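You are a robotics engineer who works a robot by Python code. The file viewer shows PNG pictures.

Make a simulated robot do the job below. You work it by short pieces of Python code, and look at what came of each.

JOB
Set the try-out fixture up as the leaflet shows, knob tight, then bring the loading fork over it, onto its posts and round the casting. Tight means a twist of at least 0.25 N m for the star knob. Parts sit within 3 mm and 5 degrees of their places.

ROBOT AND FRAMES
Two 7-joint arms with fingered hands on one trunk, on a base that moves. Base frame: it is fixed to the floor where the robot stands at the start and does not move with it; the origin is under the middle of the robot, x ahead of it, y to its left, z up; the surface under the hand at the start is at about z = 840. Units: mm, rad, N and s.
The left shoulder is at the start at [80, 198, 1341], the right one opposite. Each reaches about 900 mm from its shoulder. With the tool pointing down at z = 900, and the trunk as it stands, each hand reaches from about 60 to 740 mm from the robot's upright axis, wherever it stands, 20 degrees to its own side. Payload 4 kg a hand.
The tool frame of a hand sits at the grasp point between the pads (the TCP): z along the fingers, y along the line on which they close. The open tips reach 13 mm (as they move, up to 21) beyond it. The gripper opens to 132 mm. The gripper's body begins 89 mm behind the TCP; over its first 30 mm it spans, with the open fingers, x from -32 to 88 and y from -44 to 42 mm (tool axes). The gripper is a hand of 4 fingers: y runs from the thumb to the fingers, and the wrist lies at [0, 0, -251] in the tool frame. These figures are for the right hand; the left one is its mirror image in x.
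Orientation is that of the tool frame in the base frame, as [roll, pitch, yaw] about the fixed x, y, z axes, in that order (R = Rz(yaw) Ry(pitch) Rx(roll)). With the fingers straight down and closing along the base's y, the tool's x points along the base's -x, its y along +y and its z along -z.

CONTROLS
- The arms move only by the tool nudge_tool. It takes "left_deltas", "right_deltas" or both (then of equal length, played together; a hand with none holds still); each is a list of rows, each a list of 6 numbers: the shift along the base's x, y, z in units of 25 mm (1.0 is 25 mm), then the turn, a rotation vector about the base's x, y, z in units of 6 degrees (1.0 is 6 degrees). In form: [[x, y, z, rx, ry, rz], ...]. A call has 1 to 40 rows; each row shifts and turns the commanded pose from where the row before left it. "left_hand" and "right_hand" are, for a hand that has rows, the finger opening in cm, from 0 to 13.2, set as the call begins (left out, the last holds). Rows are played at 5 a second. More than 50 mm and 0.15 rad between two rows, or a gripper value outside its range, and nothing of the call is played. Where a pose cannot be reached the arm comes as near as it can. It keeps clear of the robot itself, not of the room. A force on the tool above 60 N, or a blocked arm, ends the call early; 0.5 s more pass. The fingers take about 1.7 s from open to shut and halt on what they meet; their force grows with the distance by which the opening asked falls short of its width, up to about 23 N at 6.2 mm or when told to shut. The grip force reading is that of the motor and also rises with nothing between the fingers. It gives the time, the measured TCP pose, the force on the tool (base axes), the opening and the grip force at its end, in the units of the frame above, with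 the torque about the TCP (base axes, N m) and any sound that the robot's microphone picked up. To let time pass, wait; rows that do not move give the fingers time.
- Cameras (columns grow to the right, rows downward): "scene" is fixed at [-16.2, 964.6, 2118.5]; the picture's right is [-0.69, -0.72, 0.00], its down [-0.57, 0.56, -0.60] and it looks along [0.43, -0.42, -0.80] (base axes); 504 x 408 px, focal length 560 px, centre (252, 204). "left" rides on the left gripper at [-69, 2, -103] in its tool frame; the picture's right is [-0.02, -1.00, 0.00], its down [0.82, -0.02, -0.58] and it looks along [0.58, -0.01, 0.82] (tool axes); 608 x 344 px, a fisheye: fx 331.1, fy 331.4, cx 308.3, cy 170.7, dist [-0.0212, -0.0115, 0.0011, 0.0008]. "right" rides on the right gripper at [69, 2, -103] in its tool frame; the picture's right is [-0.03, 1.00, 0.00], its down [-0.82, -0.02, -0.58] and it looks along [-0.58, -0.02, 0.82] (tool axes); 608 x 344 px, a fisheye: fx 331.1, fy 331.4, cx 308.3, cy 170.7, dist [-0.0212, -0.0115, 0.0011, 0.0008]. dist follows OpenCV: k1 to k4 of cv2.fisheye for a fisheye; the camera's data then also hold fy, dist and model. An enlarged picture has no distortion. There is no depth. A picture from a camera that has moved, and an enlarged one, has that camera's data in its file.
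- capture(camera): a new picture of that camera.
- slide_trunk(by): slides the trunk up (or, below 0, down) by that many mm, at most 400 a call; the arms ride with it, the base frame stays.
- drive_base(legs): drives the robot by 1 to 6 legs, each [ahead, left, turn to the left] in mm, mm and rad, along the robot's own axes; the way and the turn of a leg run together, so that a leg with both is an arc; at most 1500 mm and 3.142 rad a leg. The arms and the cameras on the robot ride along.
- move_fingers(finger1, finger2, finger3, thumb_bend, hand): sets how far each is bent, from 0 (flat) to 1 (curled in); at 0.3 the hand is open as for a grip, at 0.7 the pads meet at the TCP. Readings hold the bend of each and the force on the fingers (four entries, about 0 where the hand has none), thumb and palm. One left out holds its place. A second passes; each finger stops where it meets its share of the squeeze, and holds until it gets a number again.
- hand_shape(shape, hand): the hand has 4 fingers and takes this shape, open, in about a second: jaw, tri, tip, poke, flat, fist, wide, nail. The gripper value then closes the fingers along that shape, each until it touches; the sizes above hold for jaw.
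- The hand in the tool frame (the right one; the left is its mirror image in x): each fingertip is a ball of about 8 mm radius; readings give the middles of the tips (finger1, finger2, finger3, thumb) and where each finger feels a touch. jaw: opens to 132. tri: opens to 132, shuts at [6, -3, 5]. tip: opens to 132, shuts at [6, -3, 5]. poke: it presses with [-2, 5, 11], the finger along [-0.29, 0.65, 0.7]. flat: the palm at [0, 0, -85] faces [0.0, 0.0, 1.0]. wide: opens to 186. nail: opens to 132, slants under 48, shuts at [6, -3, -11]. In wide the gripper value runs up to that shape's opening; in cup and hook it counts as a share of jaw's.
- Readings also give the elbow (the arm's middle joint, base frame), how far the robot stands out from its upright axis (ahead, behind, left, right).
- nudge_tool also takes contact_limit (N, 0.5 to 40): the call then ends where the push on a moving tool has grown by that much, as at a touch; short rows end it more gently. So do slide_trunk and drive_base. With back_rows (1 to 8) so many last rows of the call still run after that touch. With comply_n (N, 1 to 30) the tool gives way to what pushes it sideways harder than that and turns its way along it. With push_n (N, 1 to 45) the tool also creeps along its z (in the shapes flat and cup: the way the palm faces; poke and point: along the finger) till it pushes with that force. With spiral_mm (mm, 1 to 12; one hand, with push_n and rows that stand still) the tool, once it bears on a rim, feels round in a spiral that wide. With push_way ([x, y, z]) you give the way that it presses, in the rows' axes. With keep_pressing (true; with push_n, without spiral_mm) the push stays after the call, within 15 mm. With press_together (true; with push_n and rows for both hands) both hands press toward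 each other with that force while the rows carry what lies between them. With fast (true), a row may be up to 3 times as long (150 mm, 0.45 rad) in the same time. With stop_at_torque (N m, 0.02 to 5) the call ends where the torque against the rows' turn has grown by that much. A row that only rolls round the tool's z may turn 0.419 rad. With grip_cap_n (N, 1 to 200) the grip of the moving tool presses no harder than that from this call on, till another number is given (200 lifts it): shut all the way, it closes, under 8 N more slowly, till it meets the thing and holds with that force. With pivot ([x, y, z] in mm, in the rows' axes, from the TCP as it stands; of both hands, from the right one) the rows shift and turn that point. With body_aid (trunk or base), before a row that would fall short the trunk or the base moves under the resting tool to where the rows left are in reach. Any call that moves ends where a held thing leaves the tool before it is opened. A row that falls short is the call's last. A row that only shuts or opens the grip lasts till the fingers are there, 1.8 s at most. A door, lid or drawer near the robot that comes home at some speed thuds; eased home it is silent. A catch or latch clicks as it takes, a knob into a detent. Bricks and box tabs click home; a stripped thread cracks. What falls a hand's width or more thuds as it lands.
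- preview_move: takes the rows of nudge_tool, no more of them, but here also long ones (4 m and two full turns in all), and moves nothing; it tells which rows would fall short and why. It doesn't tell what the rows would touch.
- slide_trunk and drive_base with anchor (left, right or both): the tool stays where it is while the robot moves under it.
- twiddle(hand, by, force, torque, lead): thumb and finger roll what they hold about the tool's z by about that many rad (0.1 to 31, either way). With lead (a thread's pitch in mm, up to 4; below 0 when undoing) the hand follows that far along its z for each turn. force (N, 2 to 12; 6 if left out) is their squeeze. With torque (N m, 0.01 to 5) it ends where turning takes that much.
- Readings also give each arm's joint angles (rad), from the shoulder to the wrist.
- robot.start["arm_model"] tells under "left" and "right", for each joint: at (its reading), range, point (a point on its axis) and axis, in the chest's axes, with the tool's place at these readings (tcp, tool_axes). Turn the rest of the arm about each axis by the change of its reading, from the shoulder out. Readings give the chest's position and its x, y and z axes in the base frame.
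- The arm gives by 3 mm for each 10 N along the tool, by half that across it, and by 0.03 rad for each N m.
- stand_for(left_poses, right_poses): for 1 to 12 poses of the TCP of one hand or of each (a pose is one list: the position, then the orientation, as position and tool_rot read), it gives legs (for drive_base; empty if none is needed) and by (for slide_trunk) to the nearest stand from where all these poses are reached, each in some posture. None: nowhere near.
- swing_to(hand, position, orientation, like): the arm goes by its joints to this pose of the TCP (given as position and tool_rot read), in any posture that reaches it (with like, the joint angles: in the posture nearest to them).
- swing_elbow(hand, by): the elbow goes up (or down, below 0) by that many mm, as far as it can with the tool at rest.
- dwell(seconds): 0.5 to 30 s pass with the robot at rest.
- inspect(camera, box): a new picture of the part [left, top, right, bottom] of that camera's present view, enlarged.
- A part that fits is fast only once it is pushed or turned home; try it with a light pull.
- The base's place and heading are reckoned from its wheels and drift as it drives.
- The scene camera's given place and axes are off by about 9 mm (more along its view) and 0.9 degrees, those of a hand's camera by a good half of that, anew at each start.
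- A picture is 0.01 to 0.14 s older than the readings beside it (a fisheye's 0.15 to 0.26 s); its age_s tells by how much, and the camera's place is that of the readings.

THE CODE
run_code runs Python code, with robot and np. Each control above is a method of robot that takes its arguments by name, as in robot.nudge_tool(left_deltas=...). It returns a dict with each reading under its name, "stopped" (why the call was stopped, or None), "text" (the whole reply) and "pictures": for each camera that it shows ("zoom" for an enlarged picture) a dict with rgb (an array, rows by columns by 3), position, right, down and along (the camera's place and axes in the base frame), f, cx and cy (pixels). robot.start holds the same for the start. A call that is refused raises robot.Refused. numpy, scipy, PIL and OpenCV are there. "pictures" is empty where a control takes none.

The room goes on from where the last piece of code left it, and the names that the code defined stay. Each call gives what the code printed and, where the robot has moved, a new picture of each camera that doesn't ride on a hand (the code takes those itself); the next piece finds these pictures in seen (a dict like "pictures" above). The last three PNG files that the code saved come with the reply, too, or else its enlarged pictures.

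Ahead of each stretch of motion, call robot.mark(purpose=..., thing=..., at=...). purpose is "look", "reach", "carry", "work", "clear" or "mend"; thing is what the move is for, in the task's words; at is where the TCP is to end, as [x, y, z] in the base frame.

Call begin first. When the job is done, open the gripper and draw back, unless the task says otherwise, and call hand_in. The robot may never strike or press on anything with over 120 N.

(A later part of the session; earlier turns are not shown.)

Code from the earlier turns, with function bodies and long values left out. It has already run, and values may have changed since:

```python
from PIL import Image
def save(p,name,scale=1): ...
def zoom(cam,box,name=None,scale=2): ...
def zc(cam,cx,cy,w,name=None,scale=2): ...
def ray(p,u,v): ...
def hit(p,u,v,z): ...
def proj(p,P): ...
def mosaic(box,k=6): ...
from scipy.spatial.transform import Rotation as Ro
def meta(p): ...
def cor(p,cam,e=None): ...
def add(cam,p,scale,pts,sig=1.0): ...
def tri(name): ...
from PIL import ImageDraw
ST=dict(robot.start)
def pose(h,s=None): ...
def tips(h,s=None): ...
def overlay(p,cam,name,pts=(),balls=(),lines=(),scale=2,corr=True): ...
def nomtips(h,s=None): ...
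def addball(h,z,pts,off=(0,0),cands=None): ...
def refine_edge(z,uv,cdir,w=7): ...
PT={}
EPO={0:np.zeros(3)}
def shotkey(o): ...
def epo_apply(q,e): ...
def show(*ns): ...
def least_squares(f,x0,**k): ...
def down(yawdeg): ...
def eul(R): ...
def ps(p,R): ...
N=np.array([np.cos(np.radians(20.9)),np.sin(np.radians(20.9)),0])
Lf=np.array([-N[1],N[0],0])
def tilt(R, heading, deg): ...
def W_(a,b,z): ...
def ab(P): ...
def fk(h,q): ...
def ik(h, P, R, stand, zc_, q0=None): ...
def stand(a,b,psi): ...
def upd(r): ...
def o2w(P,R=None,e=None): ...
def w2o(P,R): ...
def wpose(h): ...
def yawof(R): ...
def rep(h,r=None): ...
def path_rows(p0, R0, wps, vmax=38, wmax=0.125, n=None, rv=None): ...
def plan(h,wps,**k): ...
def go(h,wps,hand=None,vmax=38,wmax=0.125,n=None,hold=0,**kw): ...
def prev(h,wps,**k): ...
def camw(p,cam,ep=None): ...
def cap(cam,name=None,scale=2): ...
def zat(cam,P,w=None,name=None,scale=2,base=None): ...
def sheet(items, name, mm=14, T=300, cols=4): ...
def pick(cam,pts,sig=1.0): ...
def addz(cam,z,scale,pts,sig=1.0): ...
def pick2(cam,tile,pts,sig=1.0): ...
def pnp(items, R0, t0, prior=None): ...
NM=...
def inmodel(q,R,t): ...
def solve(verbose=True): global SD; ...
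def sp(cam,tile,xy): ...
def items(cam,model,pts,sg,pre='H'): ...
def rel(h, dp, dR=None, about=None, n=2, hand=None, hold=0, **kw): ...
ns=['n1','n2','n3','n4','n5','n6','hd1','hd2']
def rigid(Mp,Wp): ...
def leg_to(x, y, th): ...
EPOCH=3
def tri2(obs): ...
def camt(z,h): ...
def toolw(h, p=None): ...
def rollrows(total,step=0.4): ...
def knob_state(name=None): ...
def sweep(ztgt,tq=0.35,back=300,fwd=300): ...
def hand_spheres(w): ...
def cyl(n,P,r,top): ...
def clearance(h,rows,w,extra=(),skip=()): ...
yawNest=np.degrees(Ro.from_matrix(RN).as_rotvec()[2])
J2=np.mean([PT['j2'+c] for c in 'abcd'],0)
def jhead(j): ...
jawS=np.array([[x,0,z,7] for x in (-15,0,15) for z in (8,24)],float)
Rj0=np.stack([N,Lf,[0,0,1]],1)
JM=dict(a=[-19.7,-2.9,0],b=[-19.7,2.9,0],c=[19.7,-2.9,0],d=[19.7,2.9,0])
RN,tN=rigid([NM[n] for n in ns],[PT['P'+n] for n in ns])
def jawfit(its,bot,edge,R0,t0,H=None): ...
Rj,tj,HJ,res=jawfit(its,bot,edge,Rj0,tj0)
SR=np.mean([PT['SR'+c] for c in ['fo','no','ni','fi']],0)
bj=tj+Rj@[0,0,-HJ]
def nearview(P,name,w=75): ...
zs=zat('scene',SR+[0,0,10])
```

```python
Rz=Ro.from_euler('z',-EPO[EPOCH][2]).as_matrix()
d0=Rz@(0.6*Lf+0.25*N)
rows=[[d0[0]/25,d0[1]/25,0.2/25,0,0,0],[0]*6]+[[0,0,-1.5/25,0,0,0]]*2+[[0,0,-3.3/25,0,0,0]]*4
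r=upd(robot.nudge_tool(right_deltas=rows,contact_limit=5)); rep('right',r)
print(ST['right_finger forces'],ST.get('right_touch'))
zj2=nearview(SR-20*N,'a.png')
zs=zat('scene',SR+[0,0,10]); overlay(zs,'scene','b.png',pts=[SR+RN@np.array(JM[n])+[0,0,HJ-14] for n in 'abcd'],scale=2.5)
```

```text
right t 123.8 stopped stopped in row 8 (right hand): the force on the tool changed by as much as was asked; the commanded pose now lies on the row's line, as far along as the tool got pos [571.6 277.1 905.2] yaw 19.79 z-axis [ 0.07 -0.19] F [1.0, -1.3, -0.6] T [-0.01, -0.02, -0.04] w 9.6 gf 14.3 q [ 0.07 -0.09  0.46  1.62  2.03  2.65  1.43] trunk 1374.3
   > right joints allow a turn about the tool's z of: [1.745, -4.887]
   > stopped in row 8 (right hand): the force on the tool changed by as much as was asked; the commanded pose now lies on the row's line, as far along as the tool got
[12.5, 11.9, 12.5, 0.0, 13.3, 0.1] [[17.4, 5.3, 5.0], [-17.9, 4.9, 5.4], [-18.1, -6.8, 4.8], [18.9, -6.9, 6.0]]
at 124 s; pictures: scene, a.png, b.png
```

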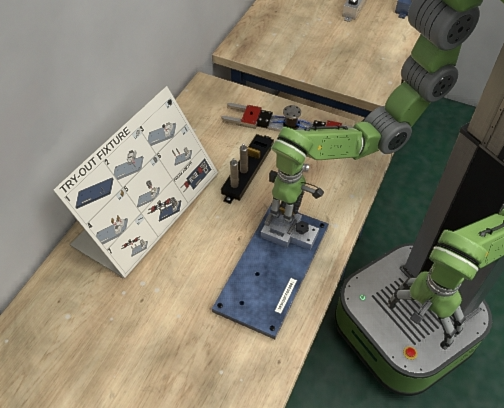

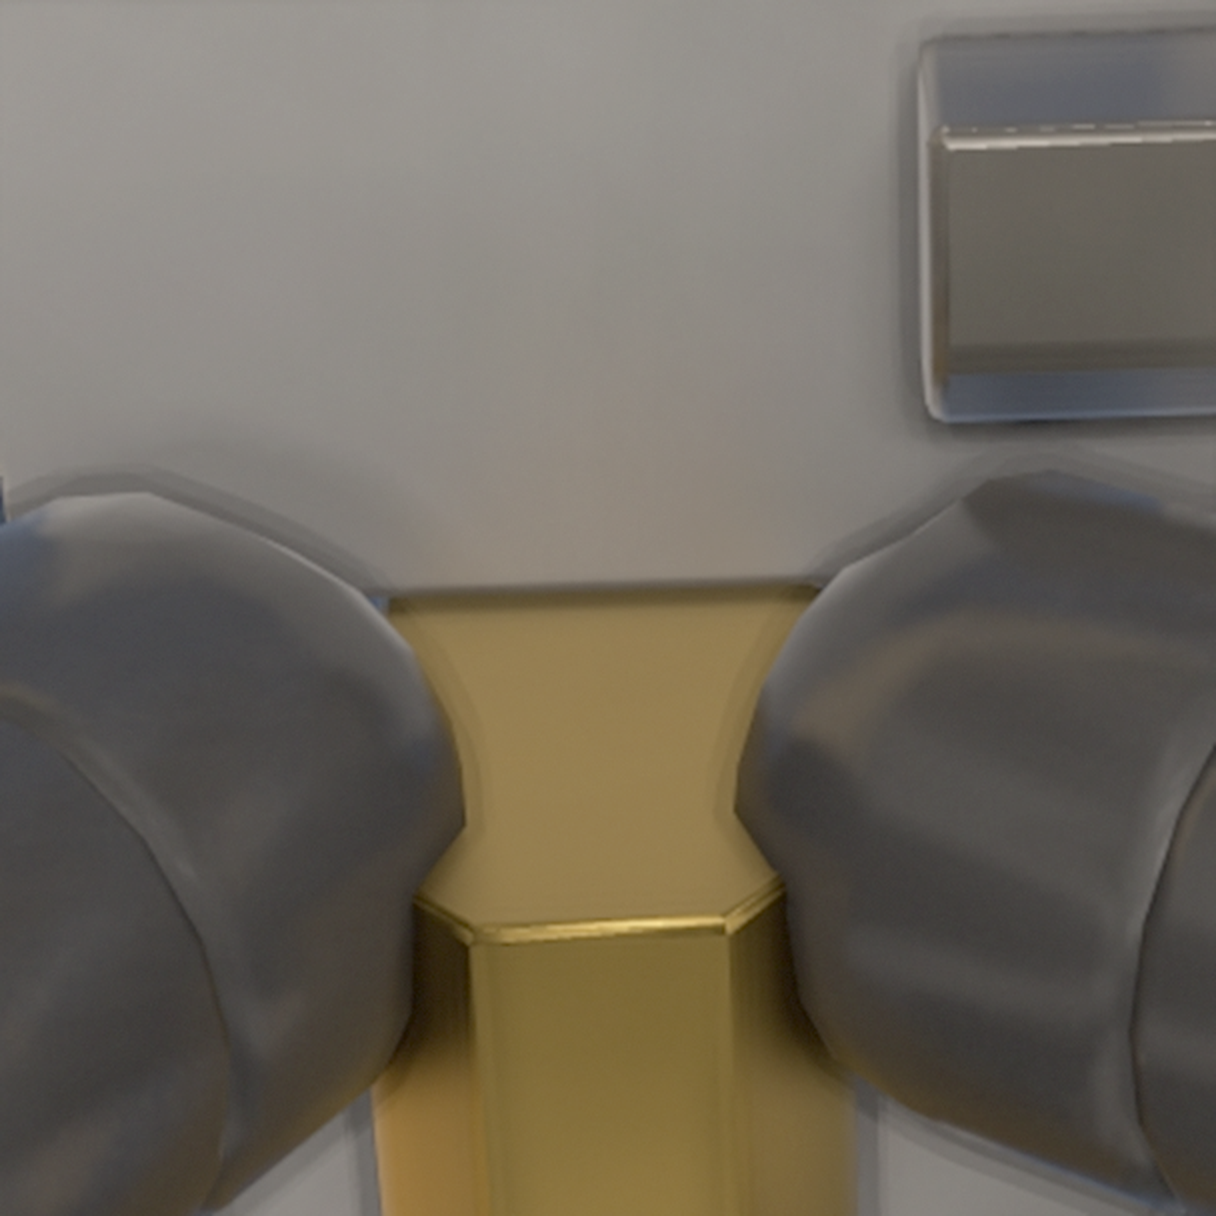

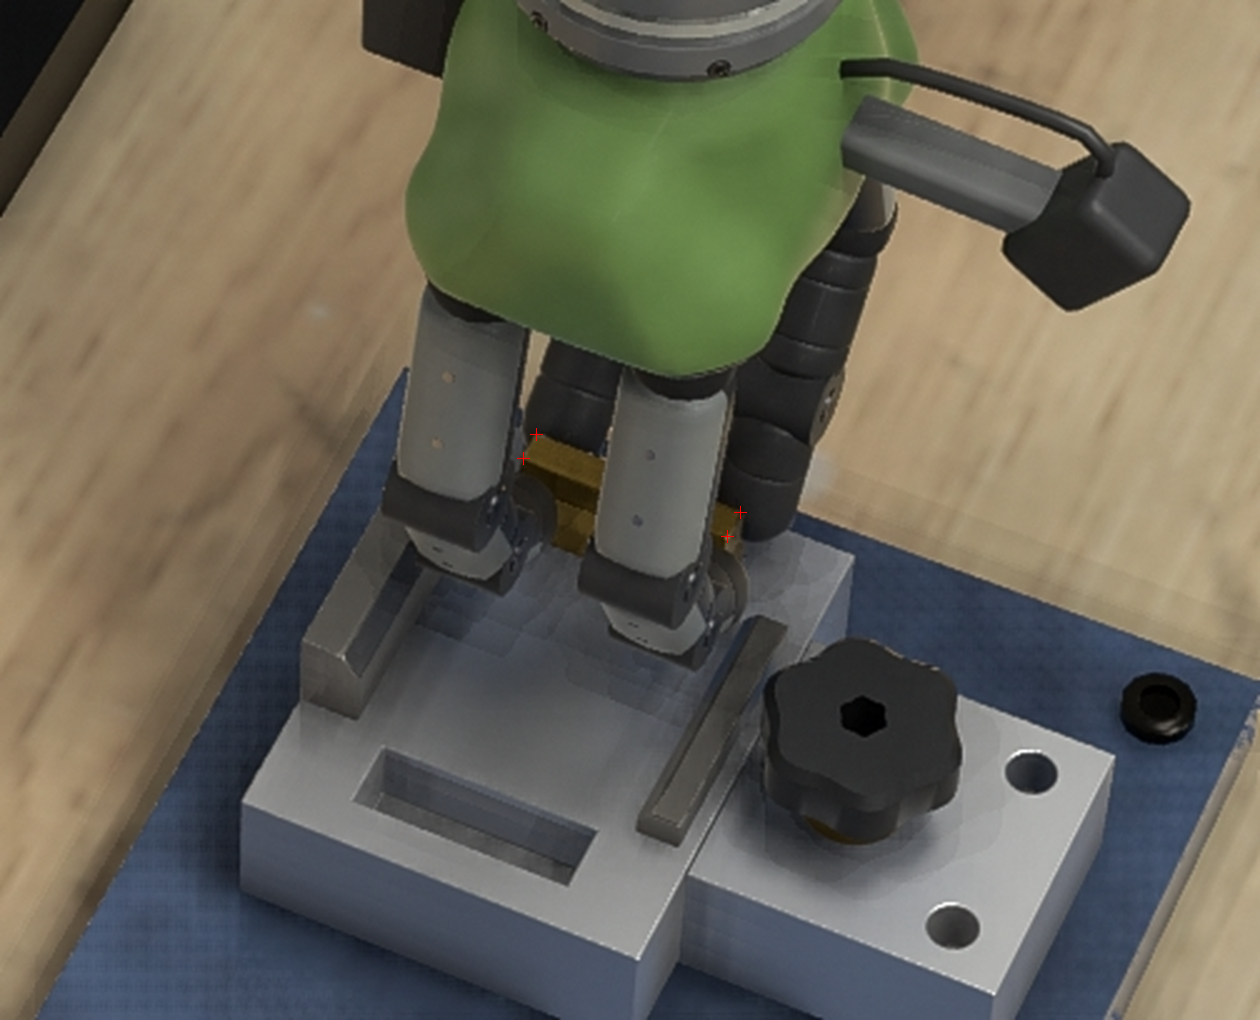

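```python
pr=cap('right'); qt=camt(pr,'right')
pt_,Rt_=toolw('right',pr); qs=inmodel(camw(zs,'scene'),Rt_,pt_)
print('PIP axle',tri2([(qt,(945/2,352/2)),(qs,(693/2.5,580/2.5))]).round(1),'DIP axle',tri2([(qt,(778/2,235/2)),(qs,(712/2.5,625/2.5))]).round(1))
for uv in [(1011,375),(877,350)]:
    d=ray(qt,uv[0]/2,uv[1]/2); print((qt['position']+d*(27.5-qt['position'][0])/d[0]).round(1))
yj=jhead('j2')[0]
lean=Ro.from_rotvec(N*np.radians(3)).as_matrix()
Rg2=lean@down(yj); print(ab(Rg2[:,2]*100))
pw,Rw=wpose('right')
Hj=J2-6*Lf+[0,0,24]
wps=[(pw+[0,0,28],Rw),(W_(720,-90,965),Rw),(W_(795,-142,945),Rg2),(Hj,Rg2)]
rows=[[0]*6]+plan('right',wps,vmax=34)
print(clearance('right',rows,21)); print(robot.preview_move(right_deltas=rows)['text'])
```

```text
PIP axle [ 26.3  40.8 -39.5] DIP axle [25.6 27.2 -8.8]
[ 27.5  46.9 -45.5]
[ 27.5  31.5 -39.9]
[ -0.    5.2 -99.9]
{'p1': (9.0, 13), 'p1pin': (16.0, 13), 'casting': (18.3, 9), 'knob': (12.3, 0)}
every row is in reach
right fingertips at the last pose, as now bent (base frame): [[777.0, 191.0, 907.0], [811.0, 204.0, 907.0], [819.0, 183.0, 906.0], [785.0, 170.0, 906.0]]
at 124 s; pictures: scene
```

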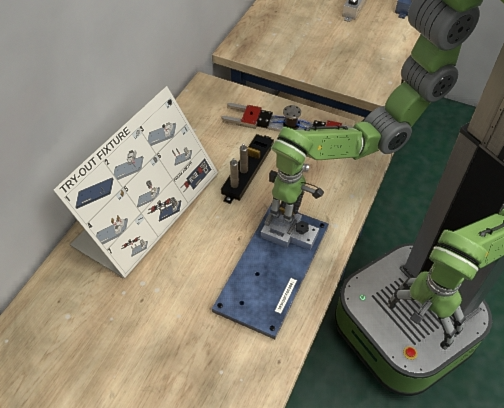

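```python
def hand_spheres(w):
    yt=w/2+8; yp=min(41+0.33*(w-9),70); yd=min(yt+15-0.12*(w-9),74)
    S=[]
    for sx in (-18,18):
        for sy in (-1,1):
            ch=[(yt,5,8),(yd,-9,9),(yp,-39,10.5),(33,-85,11)]
            for (y0,z0,r0),(y1,z1,r1) in zip(ch[:-1],ch[1:]):
                for f in np.linspace(0,1,4): S.append([sx,sy*(y0+f*(y1-y0)),z0+f*(z1-z0),r0+f*(r1-r0)])
    for x in (-15,15):
        for y in (-26,0,26): S.append([x,y,-105,18])
    S+=[[72,2,-106,18],[45,2,-120,12],[-48,0,-140,20],[0,0,-160,45],[0,0,-230,55]]
    return np.array(S,float)
Rg2=down(yj); Hj=J2-3*Lf+[0,0,20]
wps=[(pw+[0,0,28],Rw),(W_(720,-90,965),Rw),(W_(795,-140,942),Rg2),(Hj,Rg2)]
rows=[[0]*6]+plan('right',wps,vmax=34)
print(clearance('right',rows,22)); rr=robot.preview_move(right_deltas=rows); print(rr['text'])
if 'every row' in rr['text']:
    robot.mark(purpose='reach',thing='second brass jaw',at=[float(J2[0]),float(J2[1]),886])
    r=upd(robot.nudge_tool(right_deltas=rows+[[0]*6],right_hand=2.2)); rep('right',r)
    pr=cap('right','a.png')
    sheet([('right',n) for n in ['j2a','j2b','j2c','j2d','k1','k2','k3']]+[('scene','p1t')],'b.png',mm=10)
    zs=zat('scene',SR+[0,0,10]); overlay(zs,'scene','c.png',pts=[SR+RN@np.array(JM[n])+[0,0,HJ-14] for n in 'abcd'],scale=2.5)
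```

```text
{'p1': (6.9, 13), 'p1pin': (13.9, 13), 'casting': (18.0, 9), 'knob': (12.7, 0)}
every row is in reach
right fingertips at the last pose, as now bent (base frame): [[776.0, 193.0, 902.0], [809.0, 207.0, 902.0], [818.0, 186.0, 902.0], [784.0, 173.0, 902.0]]
right t 127.9 stopped None pos [803.3 170.4 908.6] yaw 19.9 z-axis [-0.41 -0.05] F [0.3, -0.2, 0.1] T [-0.02, -0.05, 0.01] w 21.4 gf 0.2 q [ 0.72 -0.04  0.62  1.34  2.15  2.51  0.89] trunk 1374.6
   > right joints allow a turn about the tool's z of: [2.094, -4.189]
at 128 s; pictures: scene, a.png, b.png, c.png
```

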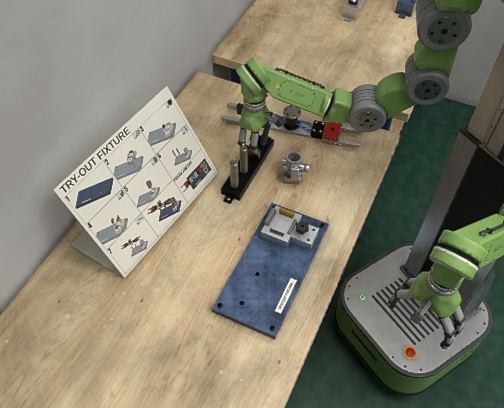

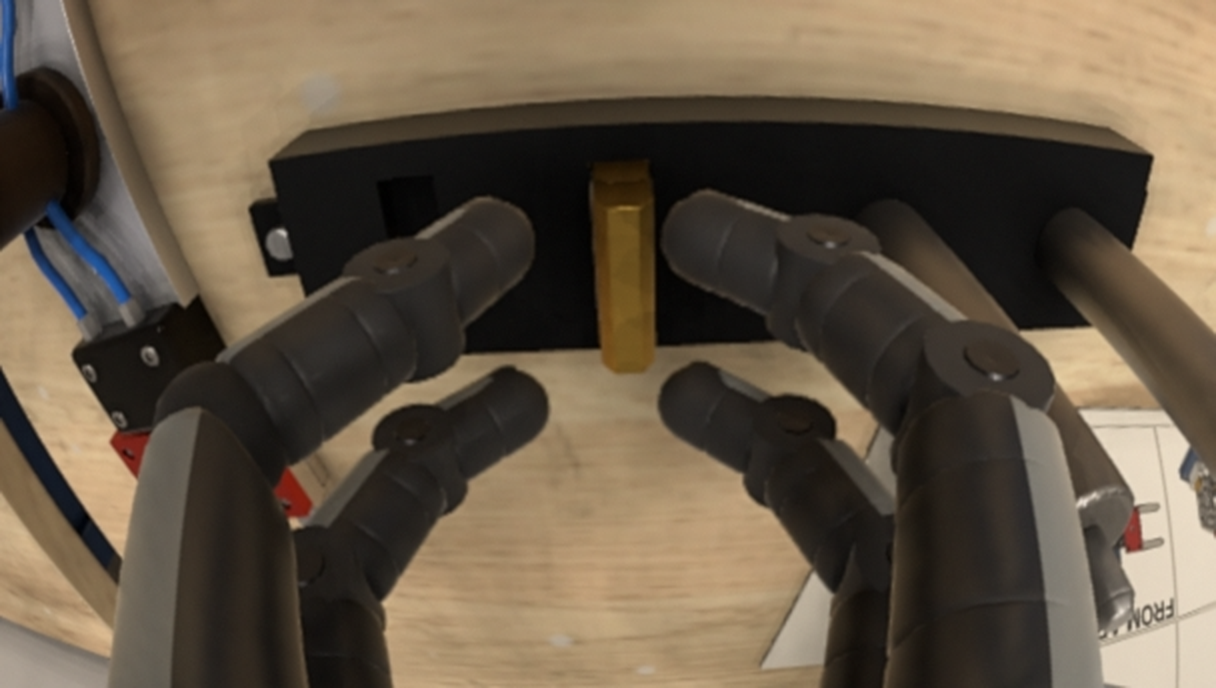

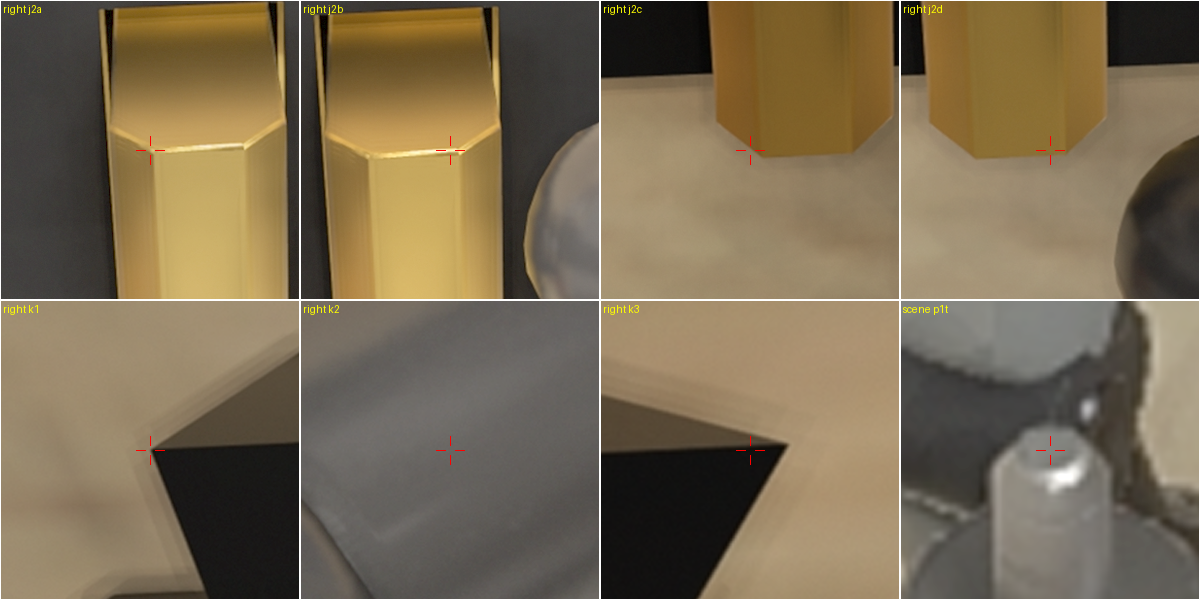

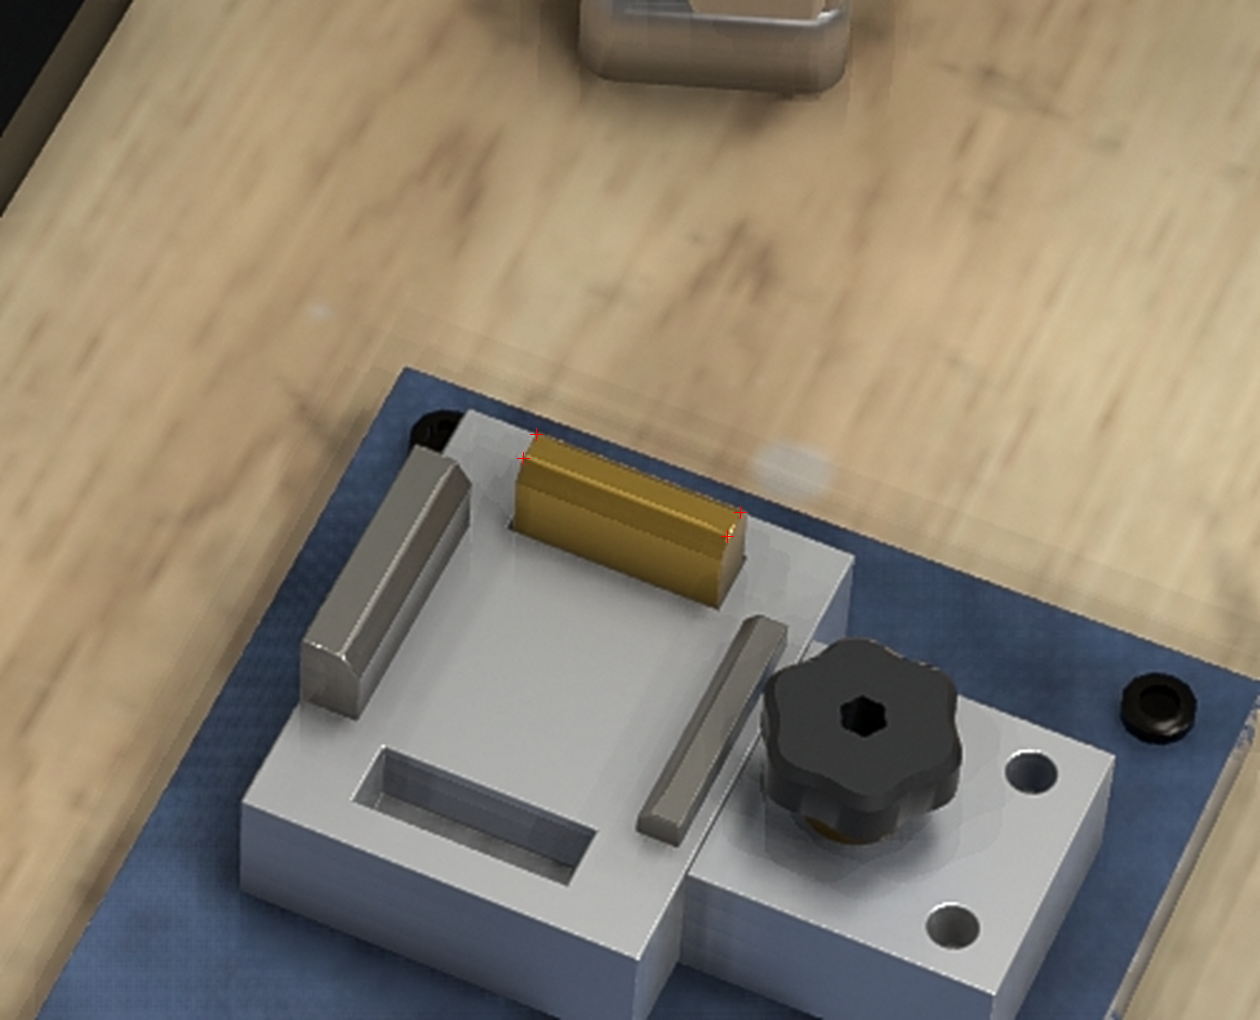

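```python
pick('right',dict(j2a=(154,151),j2b=(460,152),j2c=(763,157),j2d=(1067,154),k1=(150,449),k3=(789,444)))
sol=solve(False)
J2=np.mean([PT['j2'+c] for c in 'abcd'],0); yj=jhead('j2')[0]
pt_,Rt_=toolw('right',pr); print(pt_.round(2),yawof(Rt_),np.degrees(Rt_[:2,2]),J2.round(2),yj)
Gj=J2-0.3*N+[0,0,-2]; d=Gj-pt_; dR=down(yj)@Rt_.T; Rz=Ro.from_euler('z',-EPO[EPOCH][2]).as_matrix()
rv=np.degrees(Ro.from_matrix(dR).as_rotvec())/6; dd=Rz@d/25
rows=[[dd[0],dd[1],dd[2]*0.2,*rv],[0,0,dd[2]*0.45,0,0,0],[0,0,dd[2]*0.35,0,0,0],[0]*6]
r=upd(robot.nudge_tool(right_deltas=rows)); rep('right',r)
zj=zat('right',J2,w=170)
qt=camt(zj,'right'); im=overlay(zj,'right',None,scale=1.5); d=ImageDraw.Draw(im)
for sx in (-20,20):
    for sy in (-3,3):
        u,v=proj(qt,np.array([sx,sy,-2.]))*1.5; d.line([u-8,v,u+8,v],fill=(255,0,0)); d.line([u,v-8,u,v+8],fill=(255,0,0))
im.save('a.png')
```

```text
[803.32 169.77 908.62] 19.789179660331772 [-0.51500415 -0.06825841] [803.8  175.64 887.95] 20.46661477627212
right t 129.1 stopped None pos [804.4 176.4 885. ] yaw 20.3 z-axis [-0.27  0.24] F [0.2, 0.0, 0.3] T [-0.02, 0.02, -0.02] w 21.4 gf 0.0 q [0.71 0.01 0.51 1.37 2.22 2.43 0.96] trunk 1369.4
   > right joints allow a turn about the tool's z of: [2.094, -4.189]
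at 129 s; pictures: scene, a.png
```

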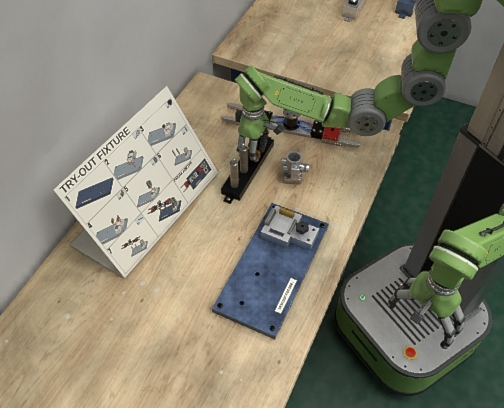

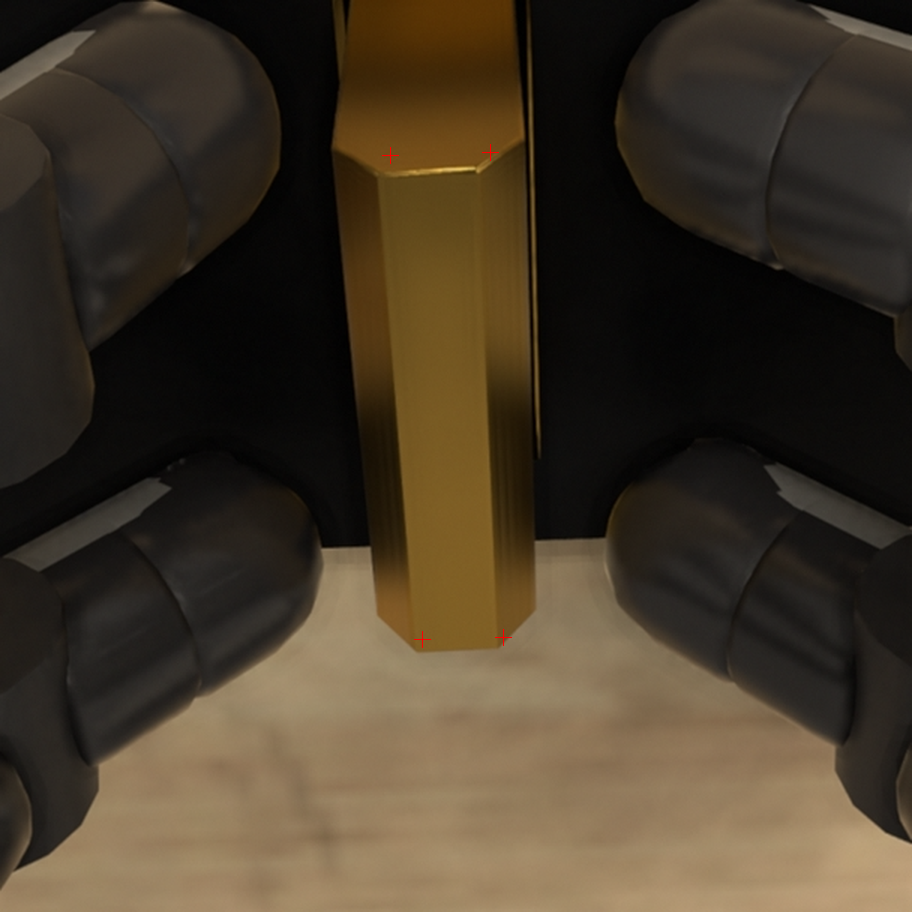

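```python
r=upd(robot.nudge_tool(right_deltas=[[0]*6]*2,right_hand=0,grip_cap_n=14)); rep('right',r); print(ST['right_fingertips'],ST['right_finger forces'])
pw,Rw=wpose('right')
SLc=np.mean([PT['SL'+c] for c in ['fo','no','ni','fi']],0)
cyl('jawR',SR,21,905)
Hj=SLc-0.5*N+[0,0,37]
wps=[(pw+[0,0,14],Rw),(pw-5*Lf+[0,0,40],Rw),(W_(757,-112,975),Rw),(W_(672,40,960),down(yawNest)),(Hj,down(yawNest))]
rows=plan('right',wps,vmax=30)
print(clearance('right',rows,10,extra=jawS)); rr=robot.preview_move(right_deltas=rows); print(rr['text'])
if 'every row' in rr['text'] and ST['right_grip_width']>5:
    robot.mark(purpose='carry',thing='second brass jaw',at=[float(SLc[0]),float(SLc[1]),903])
    r=upd(robot.nudge_tool(right_deltas=rows+[[0]*6]*2)); rep('right',r)
    pr=cap('right')
    zs=zat('scene',SLc+[0,0,10],name='b.png',scale=2.5)
    zj=zat('right',SLc+[0,0,22],w=190,name='c.png')
    pw,Rw=wpose('right'); tj0=pw+[0,0,2.5]-1*Lf
    sheet([('right',n) for n in ['Pn3','Pn4','SLni','SLno','SLfi','SLfo','h1','h2']]+[('scene',('H'+n,Rj0@np.array(JM[n])+tj0)) for n in 'abcd'],'a.png',mm=10)
```

```text
right t 130.5 stopped None pos [804.7 176.3 884.6] yaw 20.3 z-axis [-0.27  0.24] F [0.1, 0.2, -0.3] T [0.04, 0.0, -0.01] w 8.7 gf 13.9 q [0.71 0.01 0.51 1.37 2.22 2.43 0.96] trunk 1369.3
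   > right joints allow a turn about the tool's z of: [2.094, -4.189]
[[17.5, 10.7, 5.4], [-18.0, 11.5, 5.2], [-17.8, -10.9, 5.6], [18.2, -11.6, 5.1]] [11.9, 11.8, 11.6, 0.0, 12.2, 0.0]
{'p1': (6.9, 0), 'p1pin': (13.9, 0), 'casting': (10.7, 7), 'knob': (18.3, 15), 'jawR': (11.0, 13)}
every row is in reach
right fingertips at the last pose, as now bent (base frame): [[516.0, 352.0, 919.0], [550.0, 366.0, 920.0], [558.0, 346.0, 920.0], [525.0, 332.0, 919.0]]
right t 134.2 stopped None pos [549.3 337.2 925.5] yaw 20.76 z-axis [ 0.6  -0.12] F [0.0, 0.5, -1.8] T [-0.01, 0.04, 0.02] w 8.7 gf 14.1 q [-0.02  0.1   0.44  1.46  2.    2.68  1.48] trunk 1373.5
   > right joints allow a turn about the tool's z of: [1.571, -4.887]
at 134 s; pictures: scene, b.png, c.png, a.png
```

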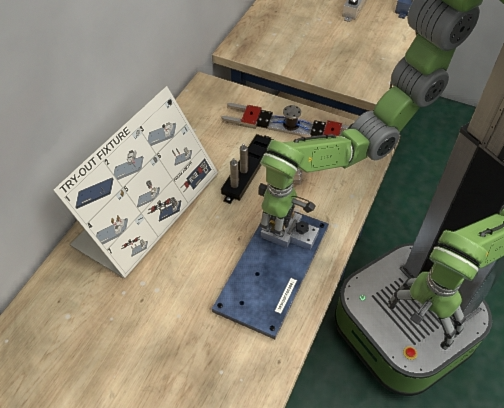

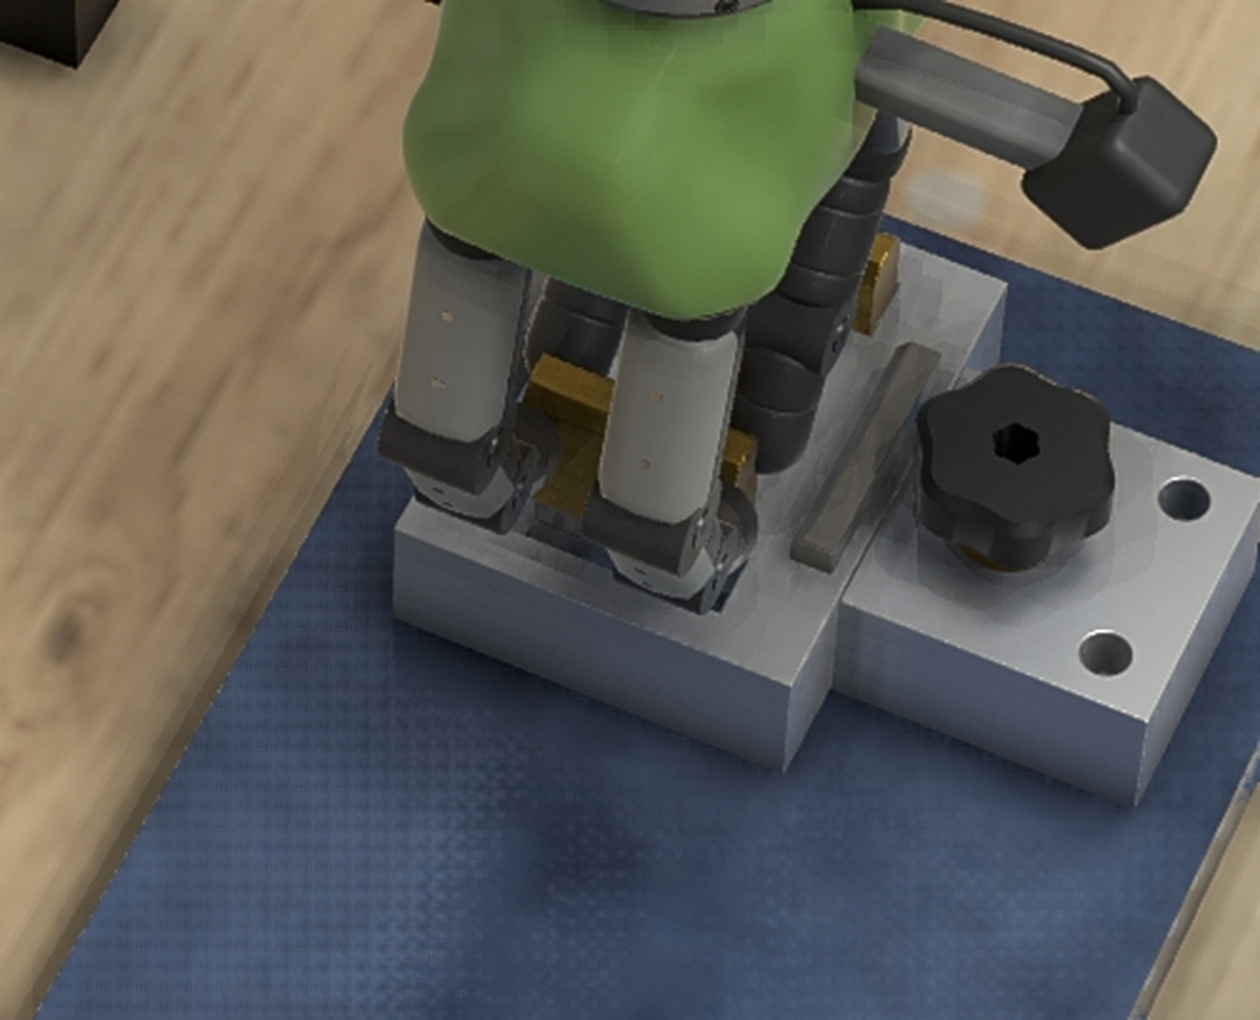

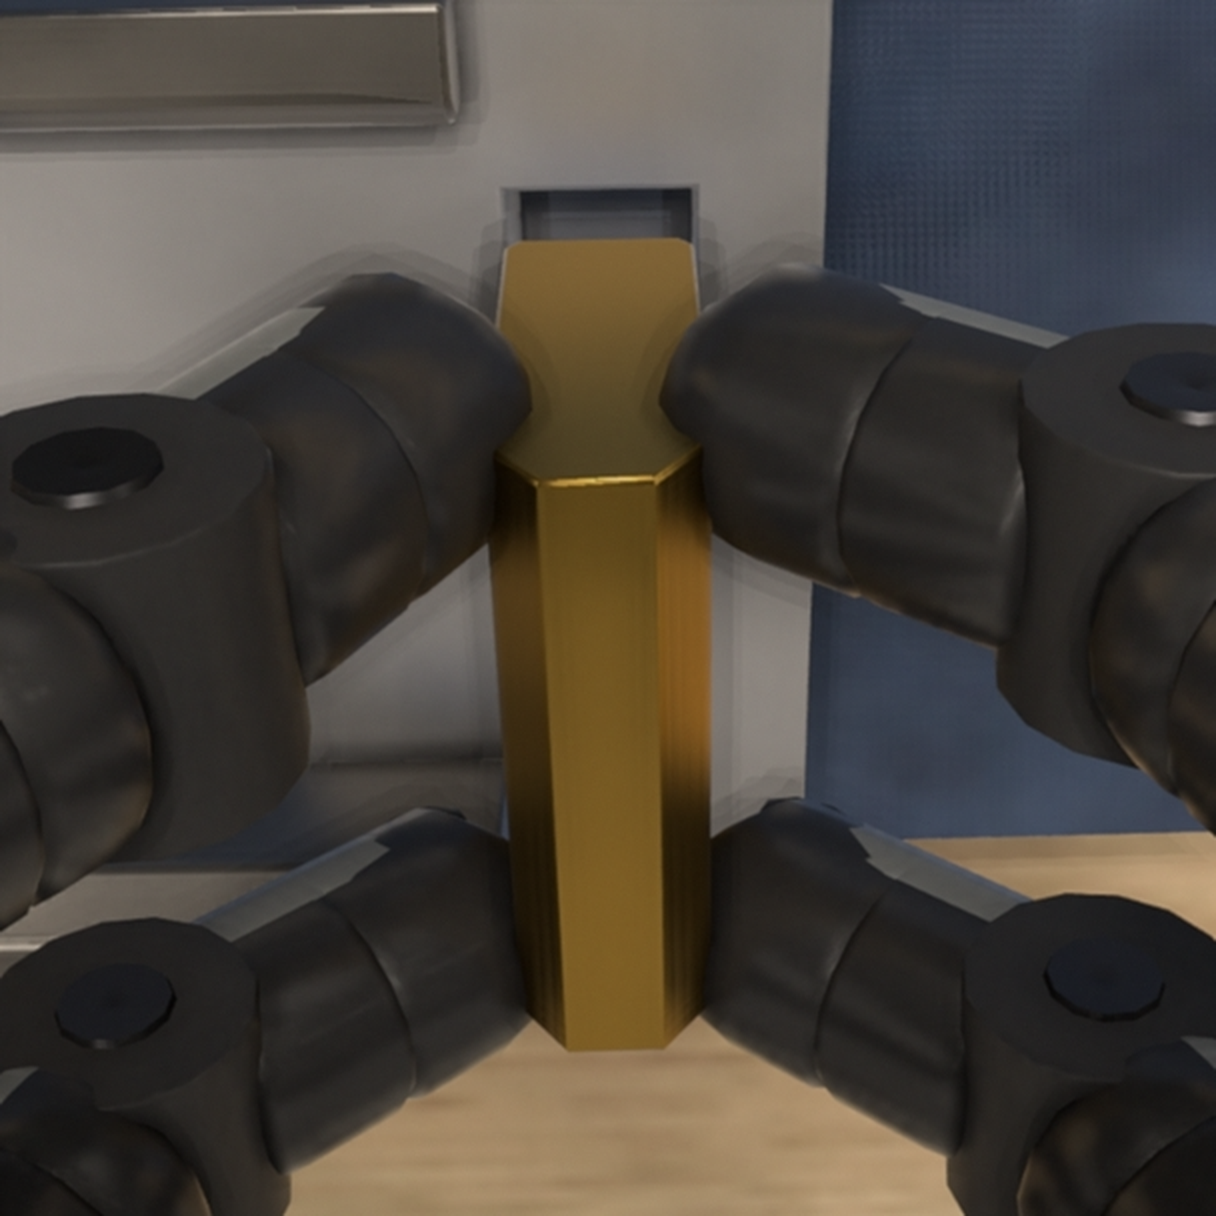

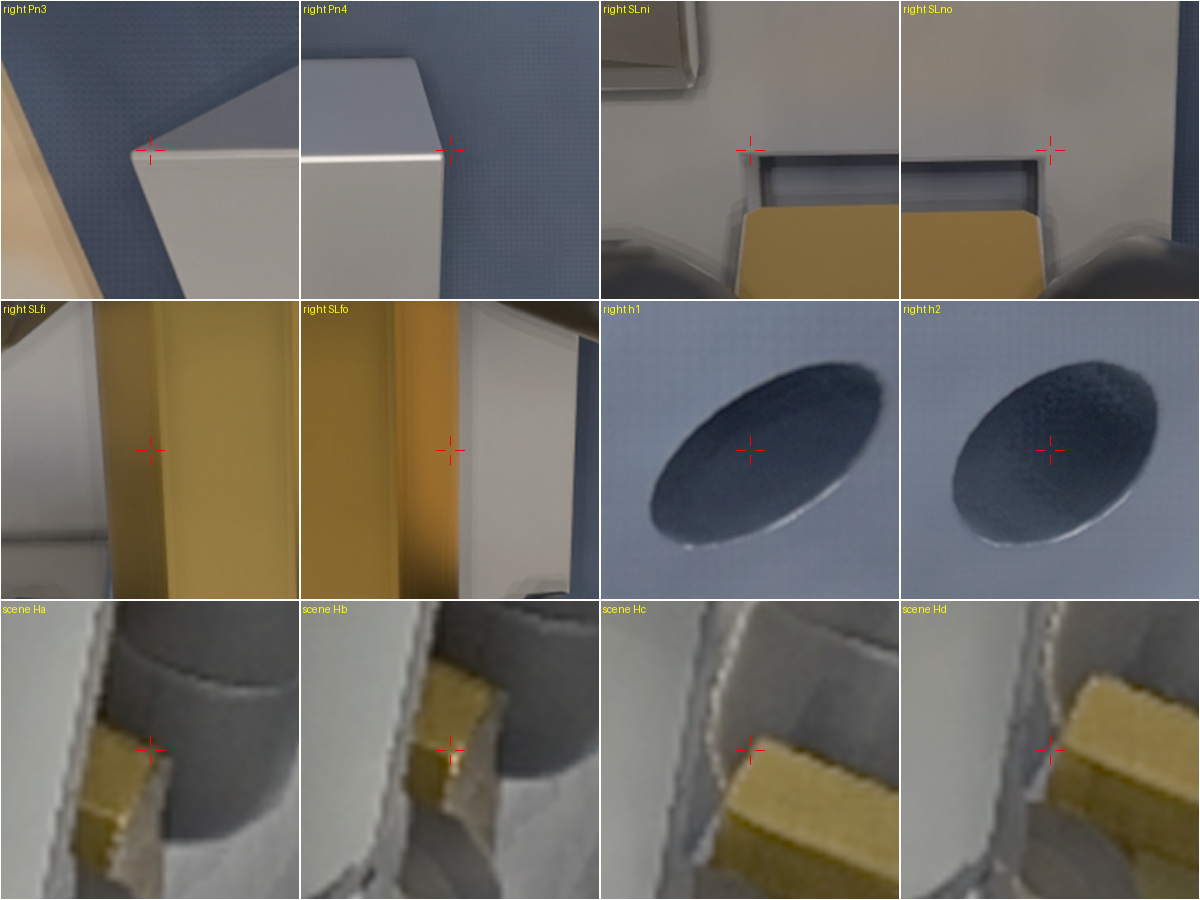

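```python
pick('right',dict(Pn3=(131,154),Pn4=(443,157),SLni=(742,153),SLno=(1046,156),h1=(767,455),h2=(1055,453)))
sol=solve(False)
RN,tN=rigid([NM[n] for n in ns],[PT['P'+n] for n in ns])
q=camw(zj,'right'); qs=camw(zs,'scene')
its=[(q,JM[n],np.array(uv)/2,0.15) for n,uv in dict(a=(539,484),b=(656,480),c=(568,1051),d=(665,1048)).items()]
its+=items('scene',JM,dict(a=(157,756),b=(456,757),c=(759,737),d=(1060,741)),0.35)
bot=[(q,[-20,-5.5],np.array([513,242])/2,0.15),(q,[-20,5.5],np.array([686,238])/2,0.15)]
edge=[(qs,5.8,np.array([535,500])/2.5),(qs,5.8,np.array([580,516])/2.5)]
Rj,tj,HJ2,res=jawfit(its,bot,edge,Rj0,tj0,H=31.2)
SLc=np.mean([PT['SL'+c] for c in ['fo','no','ni','fi']],0)
bj=tj+Rj@[0,0,-HJ2]
print('H',HJ2,'rot vs nest',np.degrees(RN.T@Ro.from_matrix(Rj@RN.T).as_rotvec()).round(2),'bottom-slot',(RN.T@(bj-SLc)).round(2)); print(res.round(1))
if np.abs(res).max()<3 and np.linalg.norm((bj-SLc)[:2])<4:
    r=rel('right',SLc+[0,0,1.5]-bj,RN@Rj.T,about=bj,n=2,hold=2)
    zj=nearview(SLc-20*N,'a.png')
```

```text
H 31.23064154435236 rot vs nest [-0.69 -0.8  -0.18] bottom-slot [-0.88  0.07 10.47]
[ 0.6 -0.4 -0.1  0.2  0.5 -0.3 -0.6  0.   0.2 -0.7  0.1 -0.8  0.4  0.7
 -0.   0.  -0.5  0.1  0.3  0.4  0.4 -0.8 -0.2 -0.6 -0.5  0.2]
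right t 135.1 stopped None pos [549.9 337.6 915.8] yaw 20.63 z-axis [-0.58  0.25] F [-0.2, 0.8, 0.7] T [0.05, 0.0, 0.0] w 8.7 gf 13.9 q [-0.01  0.12  0.39  1.48  2.08  2.61  1.53] trunk 1373.6
   > right joints allow a turn about the tool's z of: [1.571, -4.887]
at 135 s; pictures: scene, a.png
```

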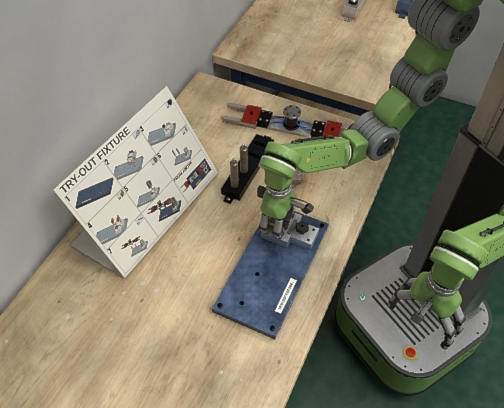

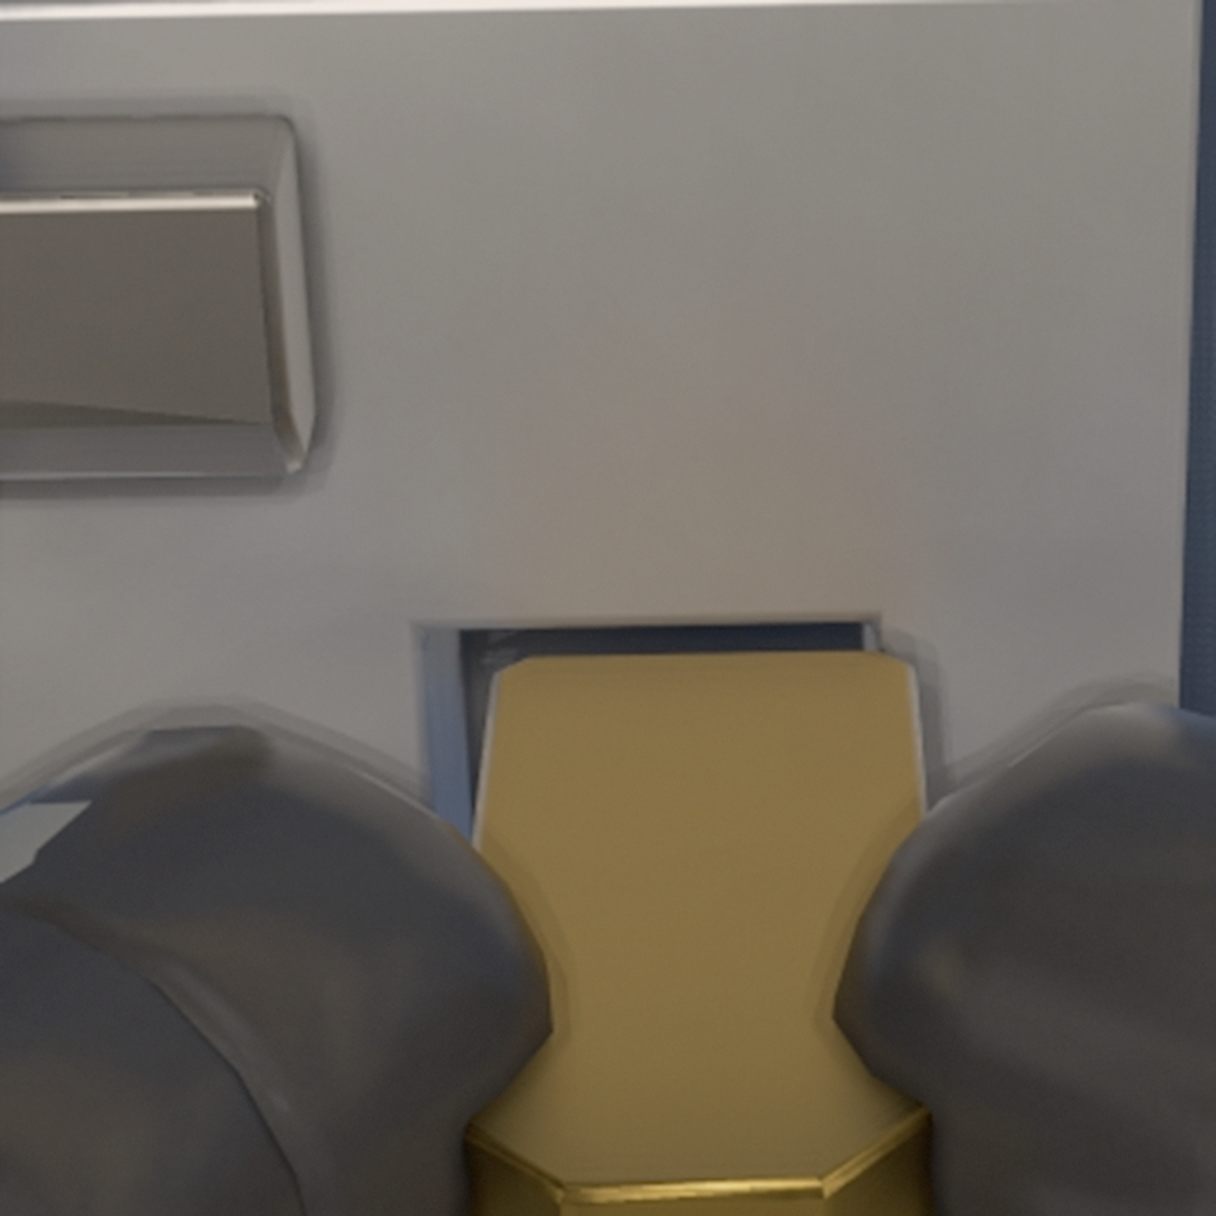

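```python
r=rel('right',-1.6*Lf,n=1,hold=2)
zj=nearview(SLc-20*N,'a.png')
```

```text
right t 135.8 stopped None pos [550.7 336.  915.7] yaw 20.63 z-axis [-0.54  0.14] F [0.7, 0.5, -2.0] T [0.03, -0.01, 0.03] w 8.7 gf 13.9 q [-0.    0.11  0.39  1.48  2.08  2.62  1.53] trunk 1373.5
   > right joints allow a turn about the tool's z of: [1.571, -4.887]
at 136 s; pictures: scene, a.png
```

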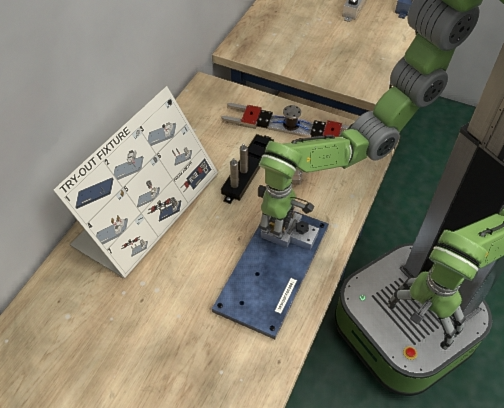

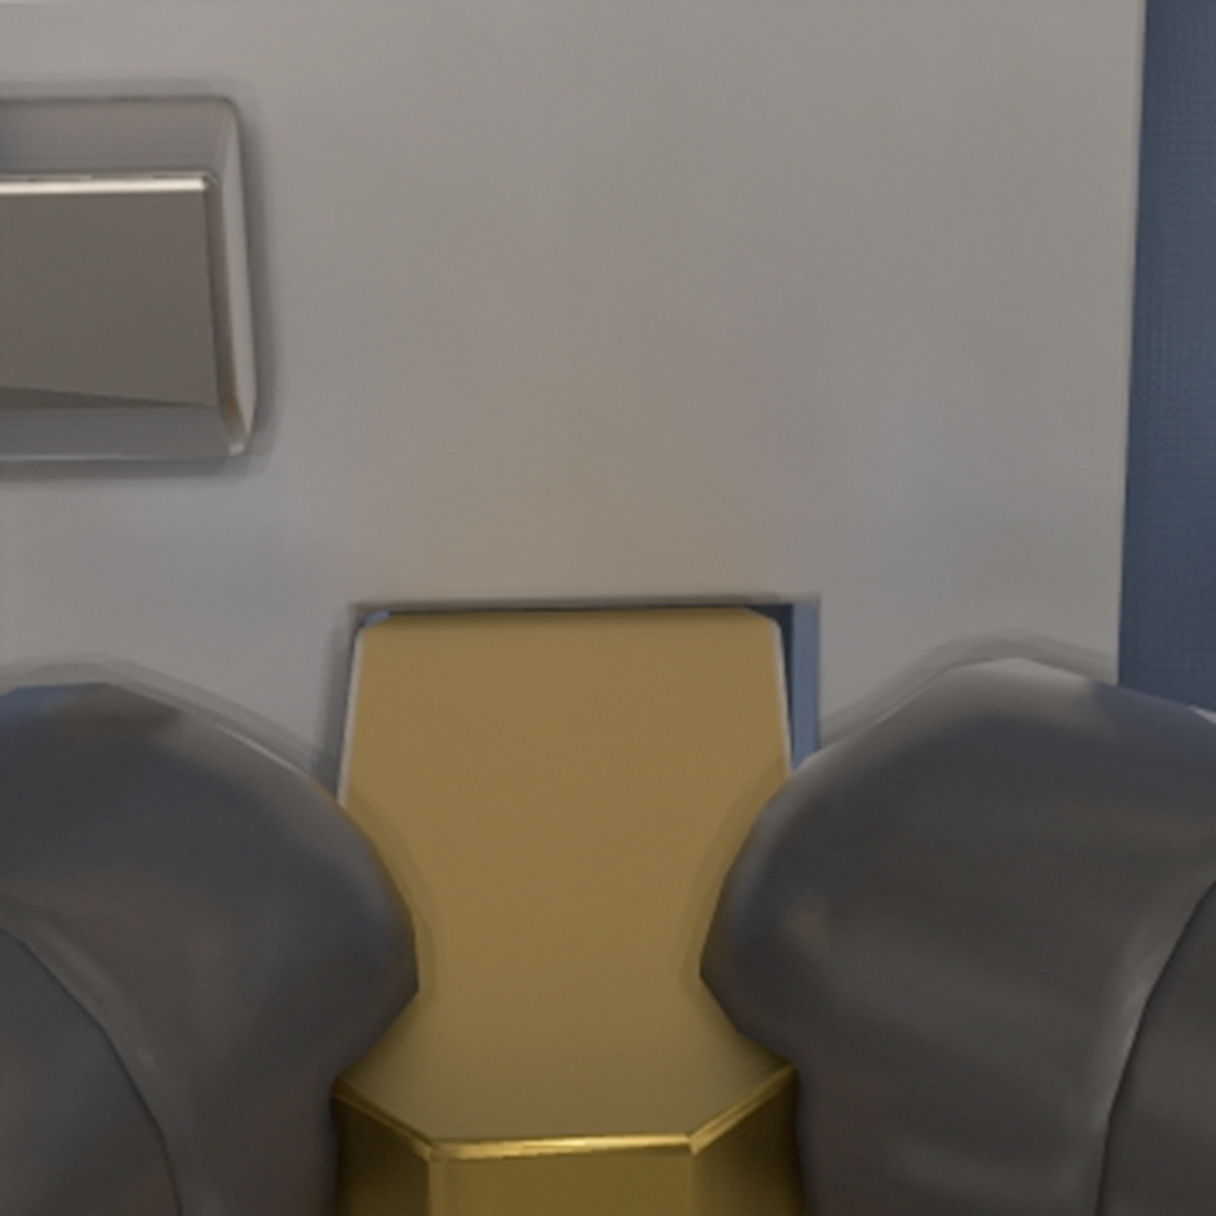

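```python
d0=Rz@(0.4*Lf+0.3*N)
rows=[[d0[0]/25,d0[1]/25,-0.5/25,0,0,0]]+[[0,0,-1.5/25,0,0,0]]+[[0,0,-3.5/25,0,0,0]]*4
r=upd(robot.nudge_tool(right_deltas=rows,contact_limit=5)); rep('right',r)
zs=zat('scene',SLc+[0,0,10]); overlay(zs,'scene','b.png',pts=[SLc+RN@np.array(JM[n])+[0,0,HJ-14] for n in 'abcd'],scale=2.5)
zCs=zat('scene',PT['ctop']-[0,0,40],name='a.png',scale=2.5)
zCr=zat('right',PT['ctop']-[0,0,40],w=130,name='c.png')
```

```text
right t 137.8 stopped stopped in row 6 (right hand): the force on the tool changed by as much as was asked; the commanded pose now lies on the row's line, as far along as the tool got pos [550.6 337.  901.7] yaw 20.63 z-axis [-0.58  0.25] F [-1.5, -0.3, -0.5] T [-0.01, 0.01, 0.0] w 8.8 gf 13.9 q [-0.    0.13  0.34  1.48  2.14  2.54  1.59] trunk 1373.5
   > right joints allow a turn about the tool's z of: [1.396, -4.887]
   > stopped in row 6 (right hand): the force on the tool changed by as much as was asked; the commanded pose now lies on the row's line, as far along as the tool got
at 138 s; pictures: scene, b.png, a.png, c.png
```

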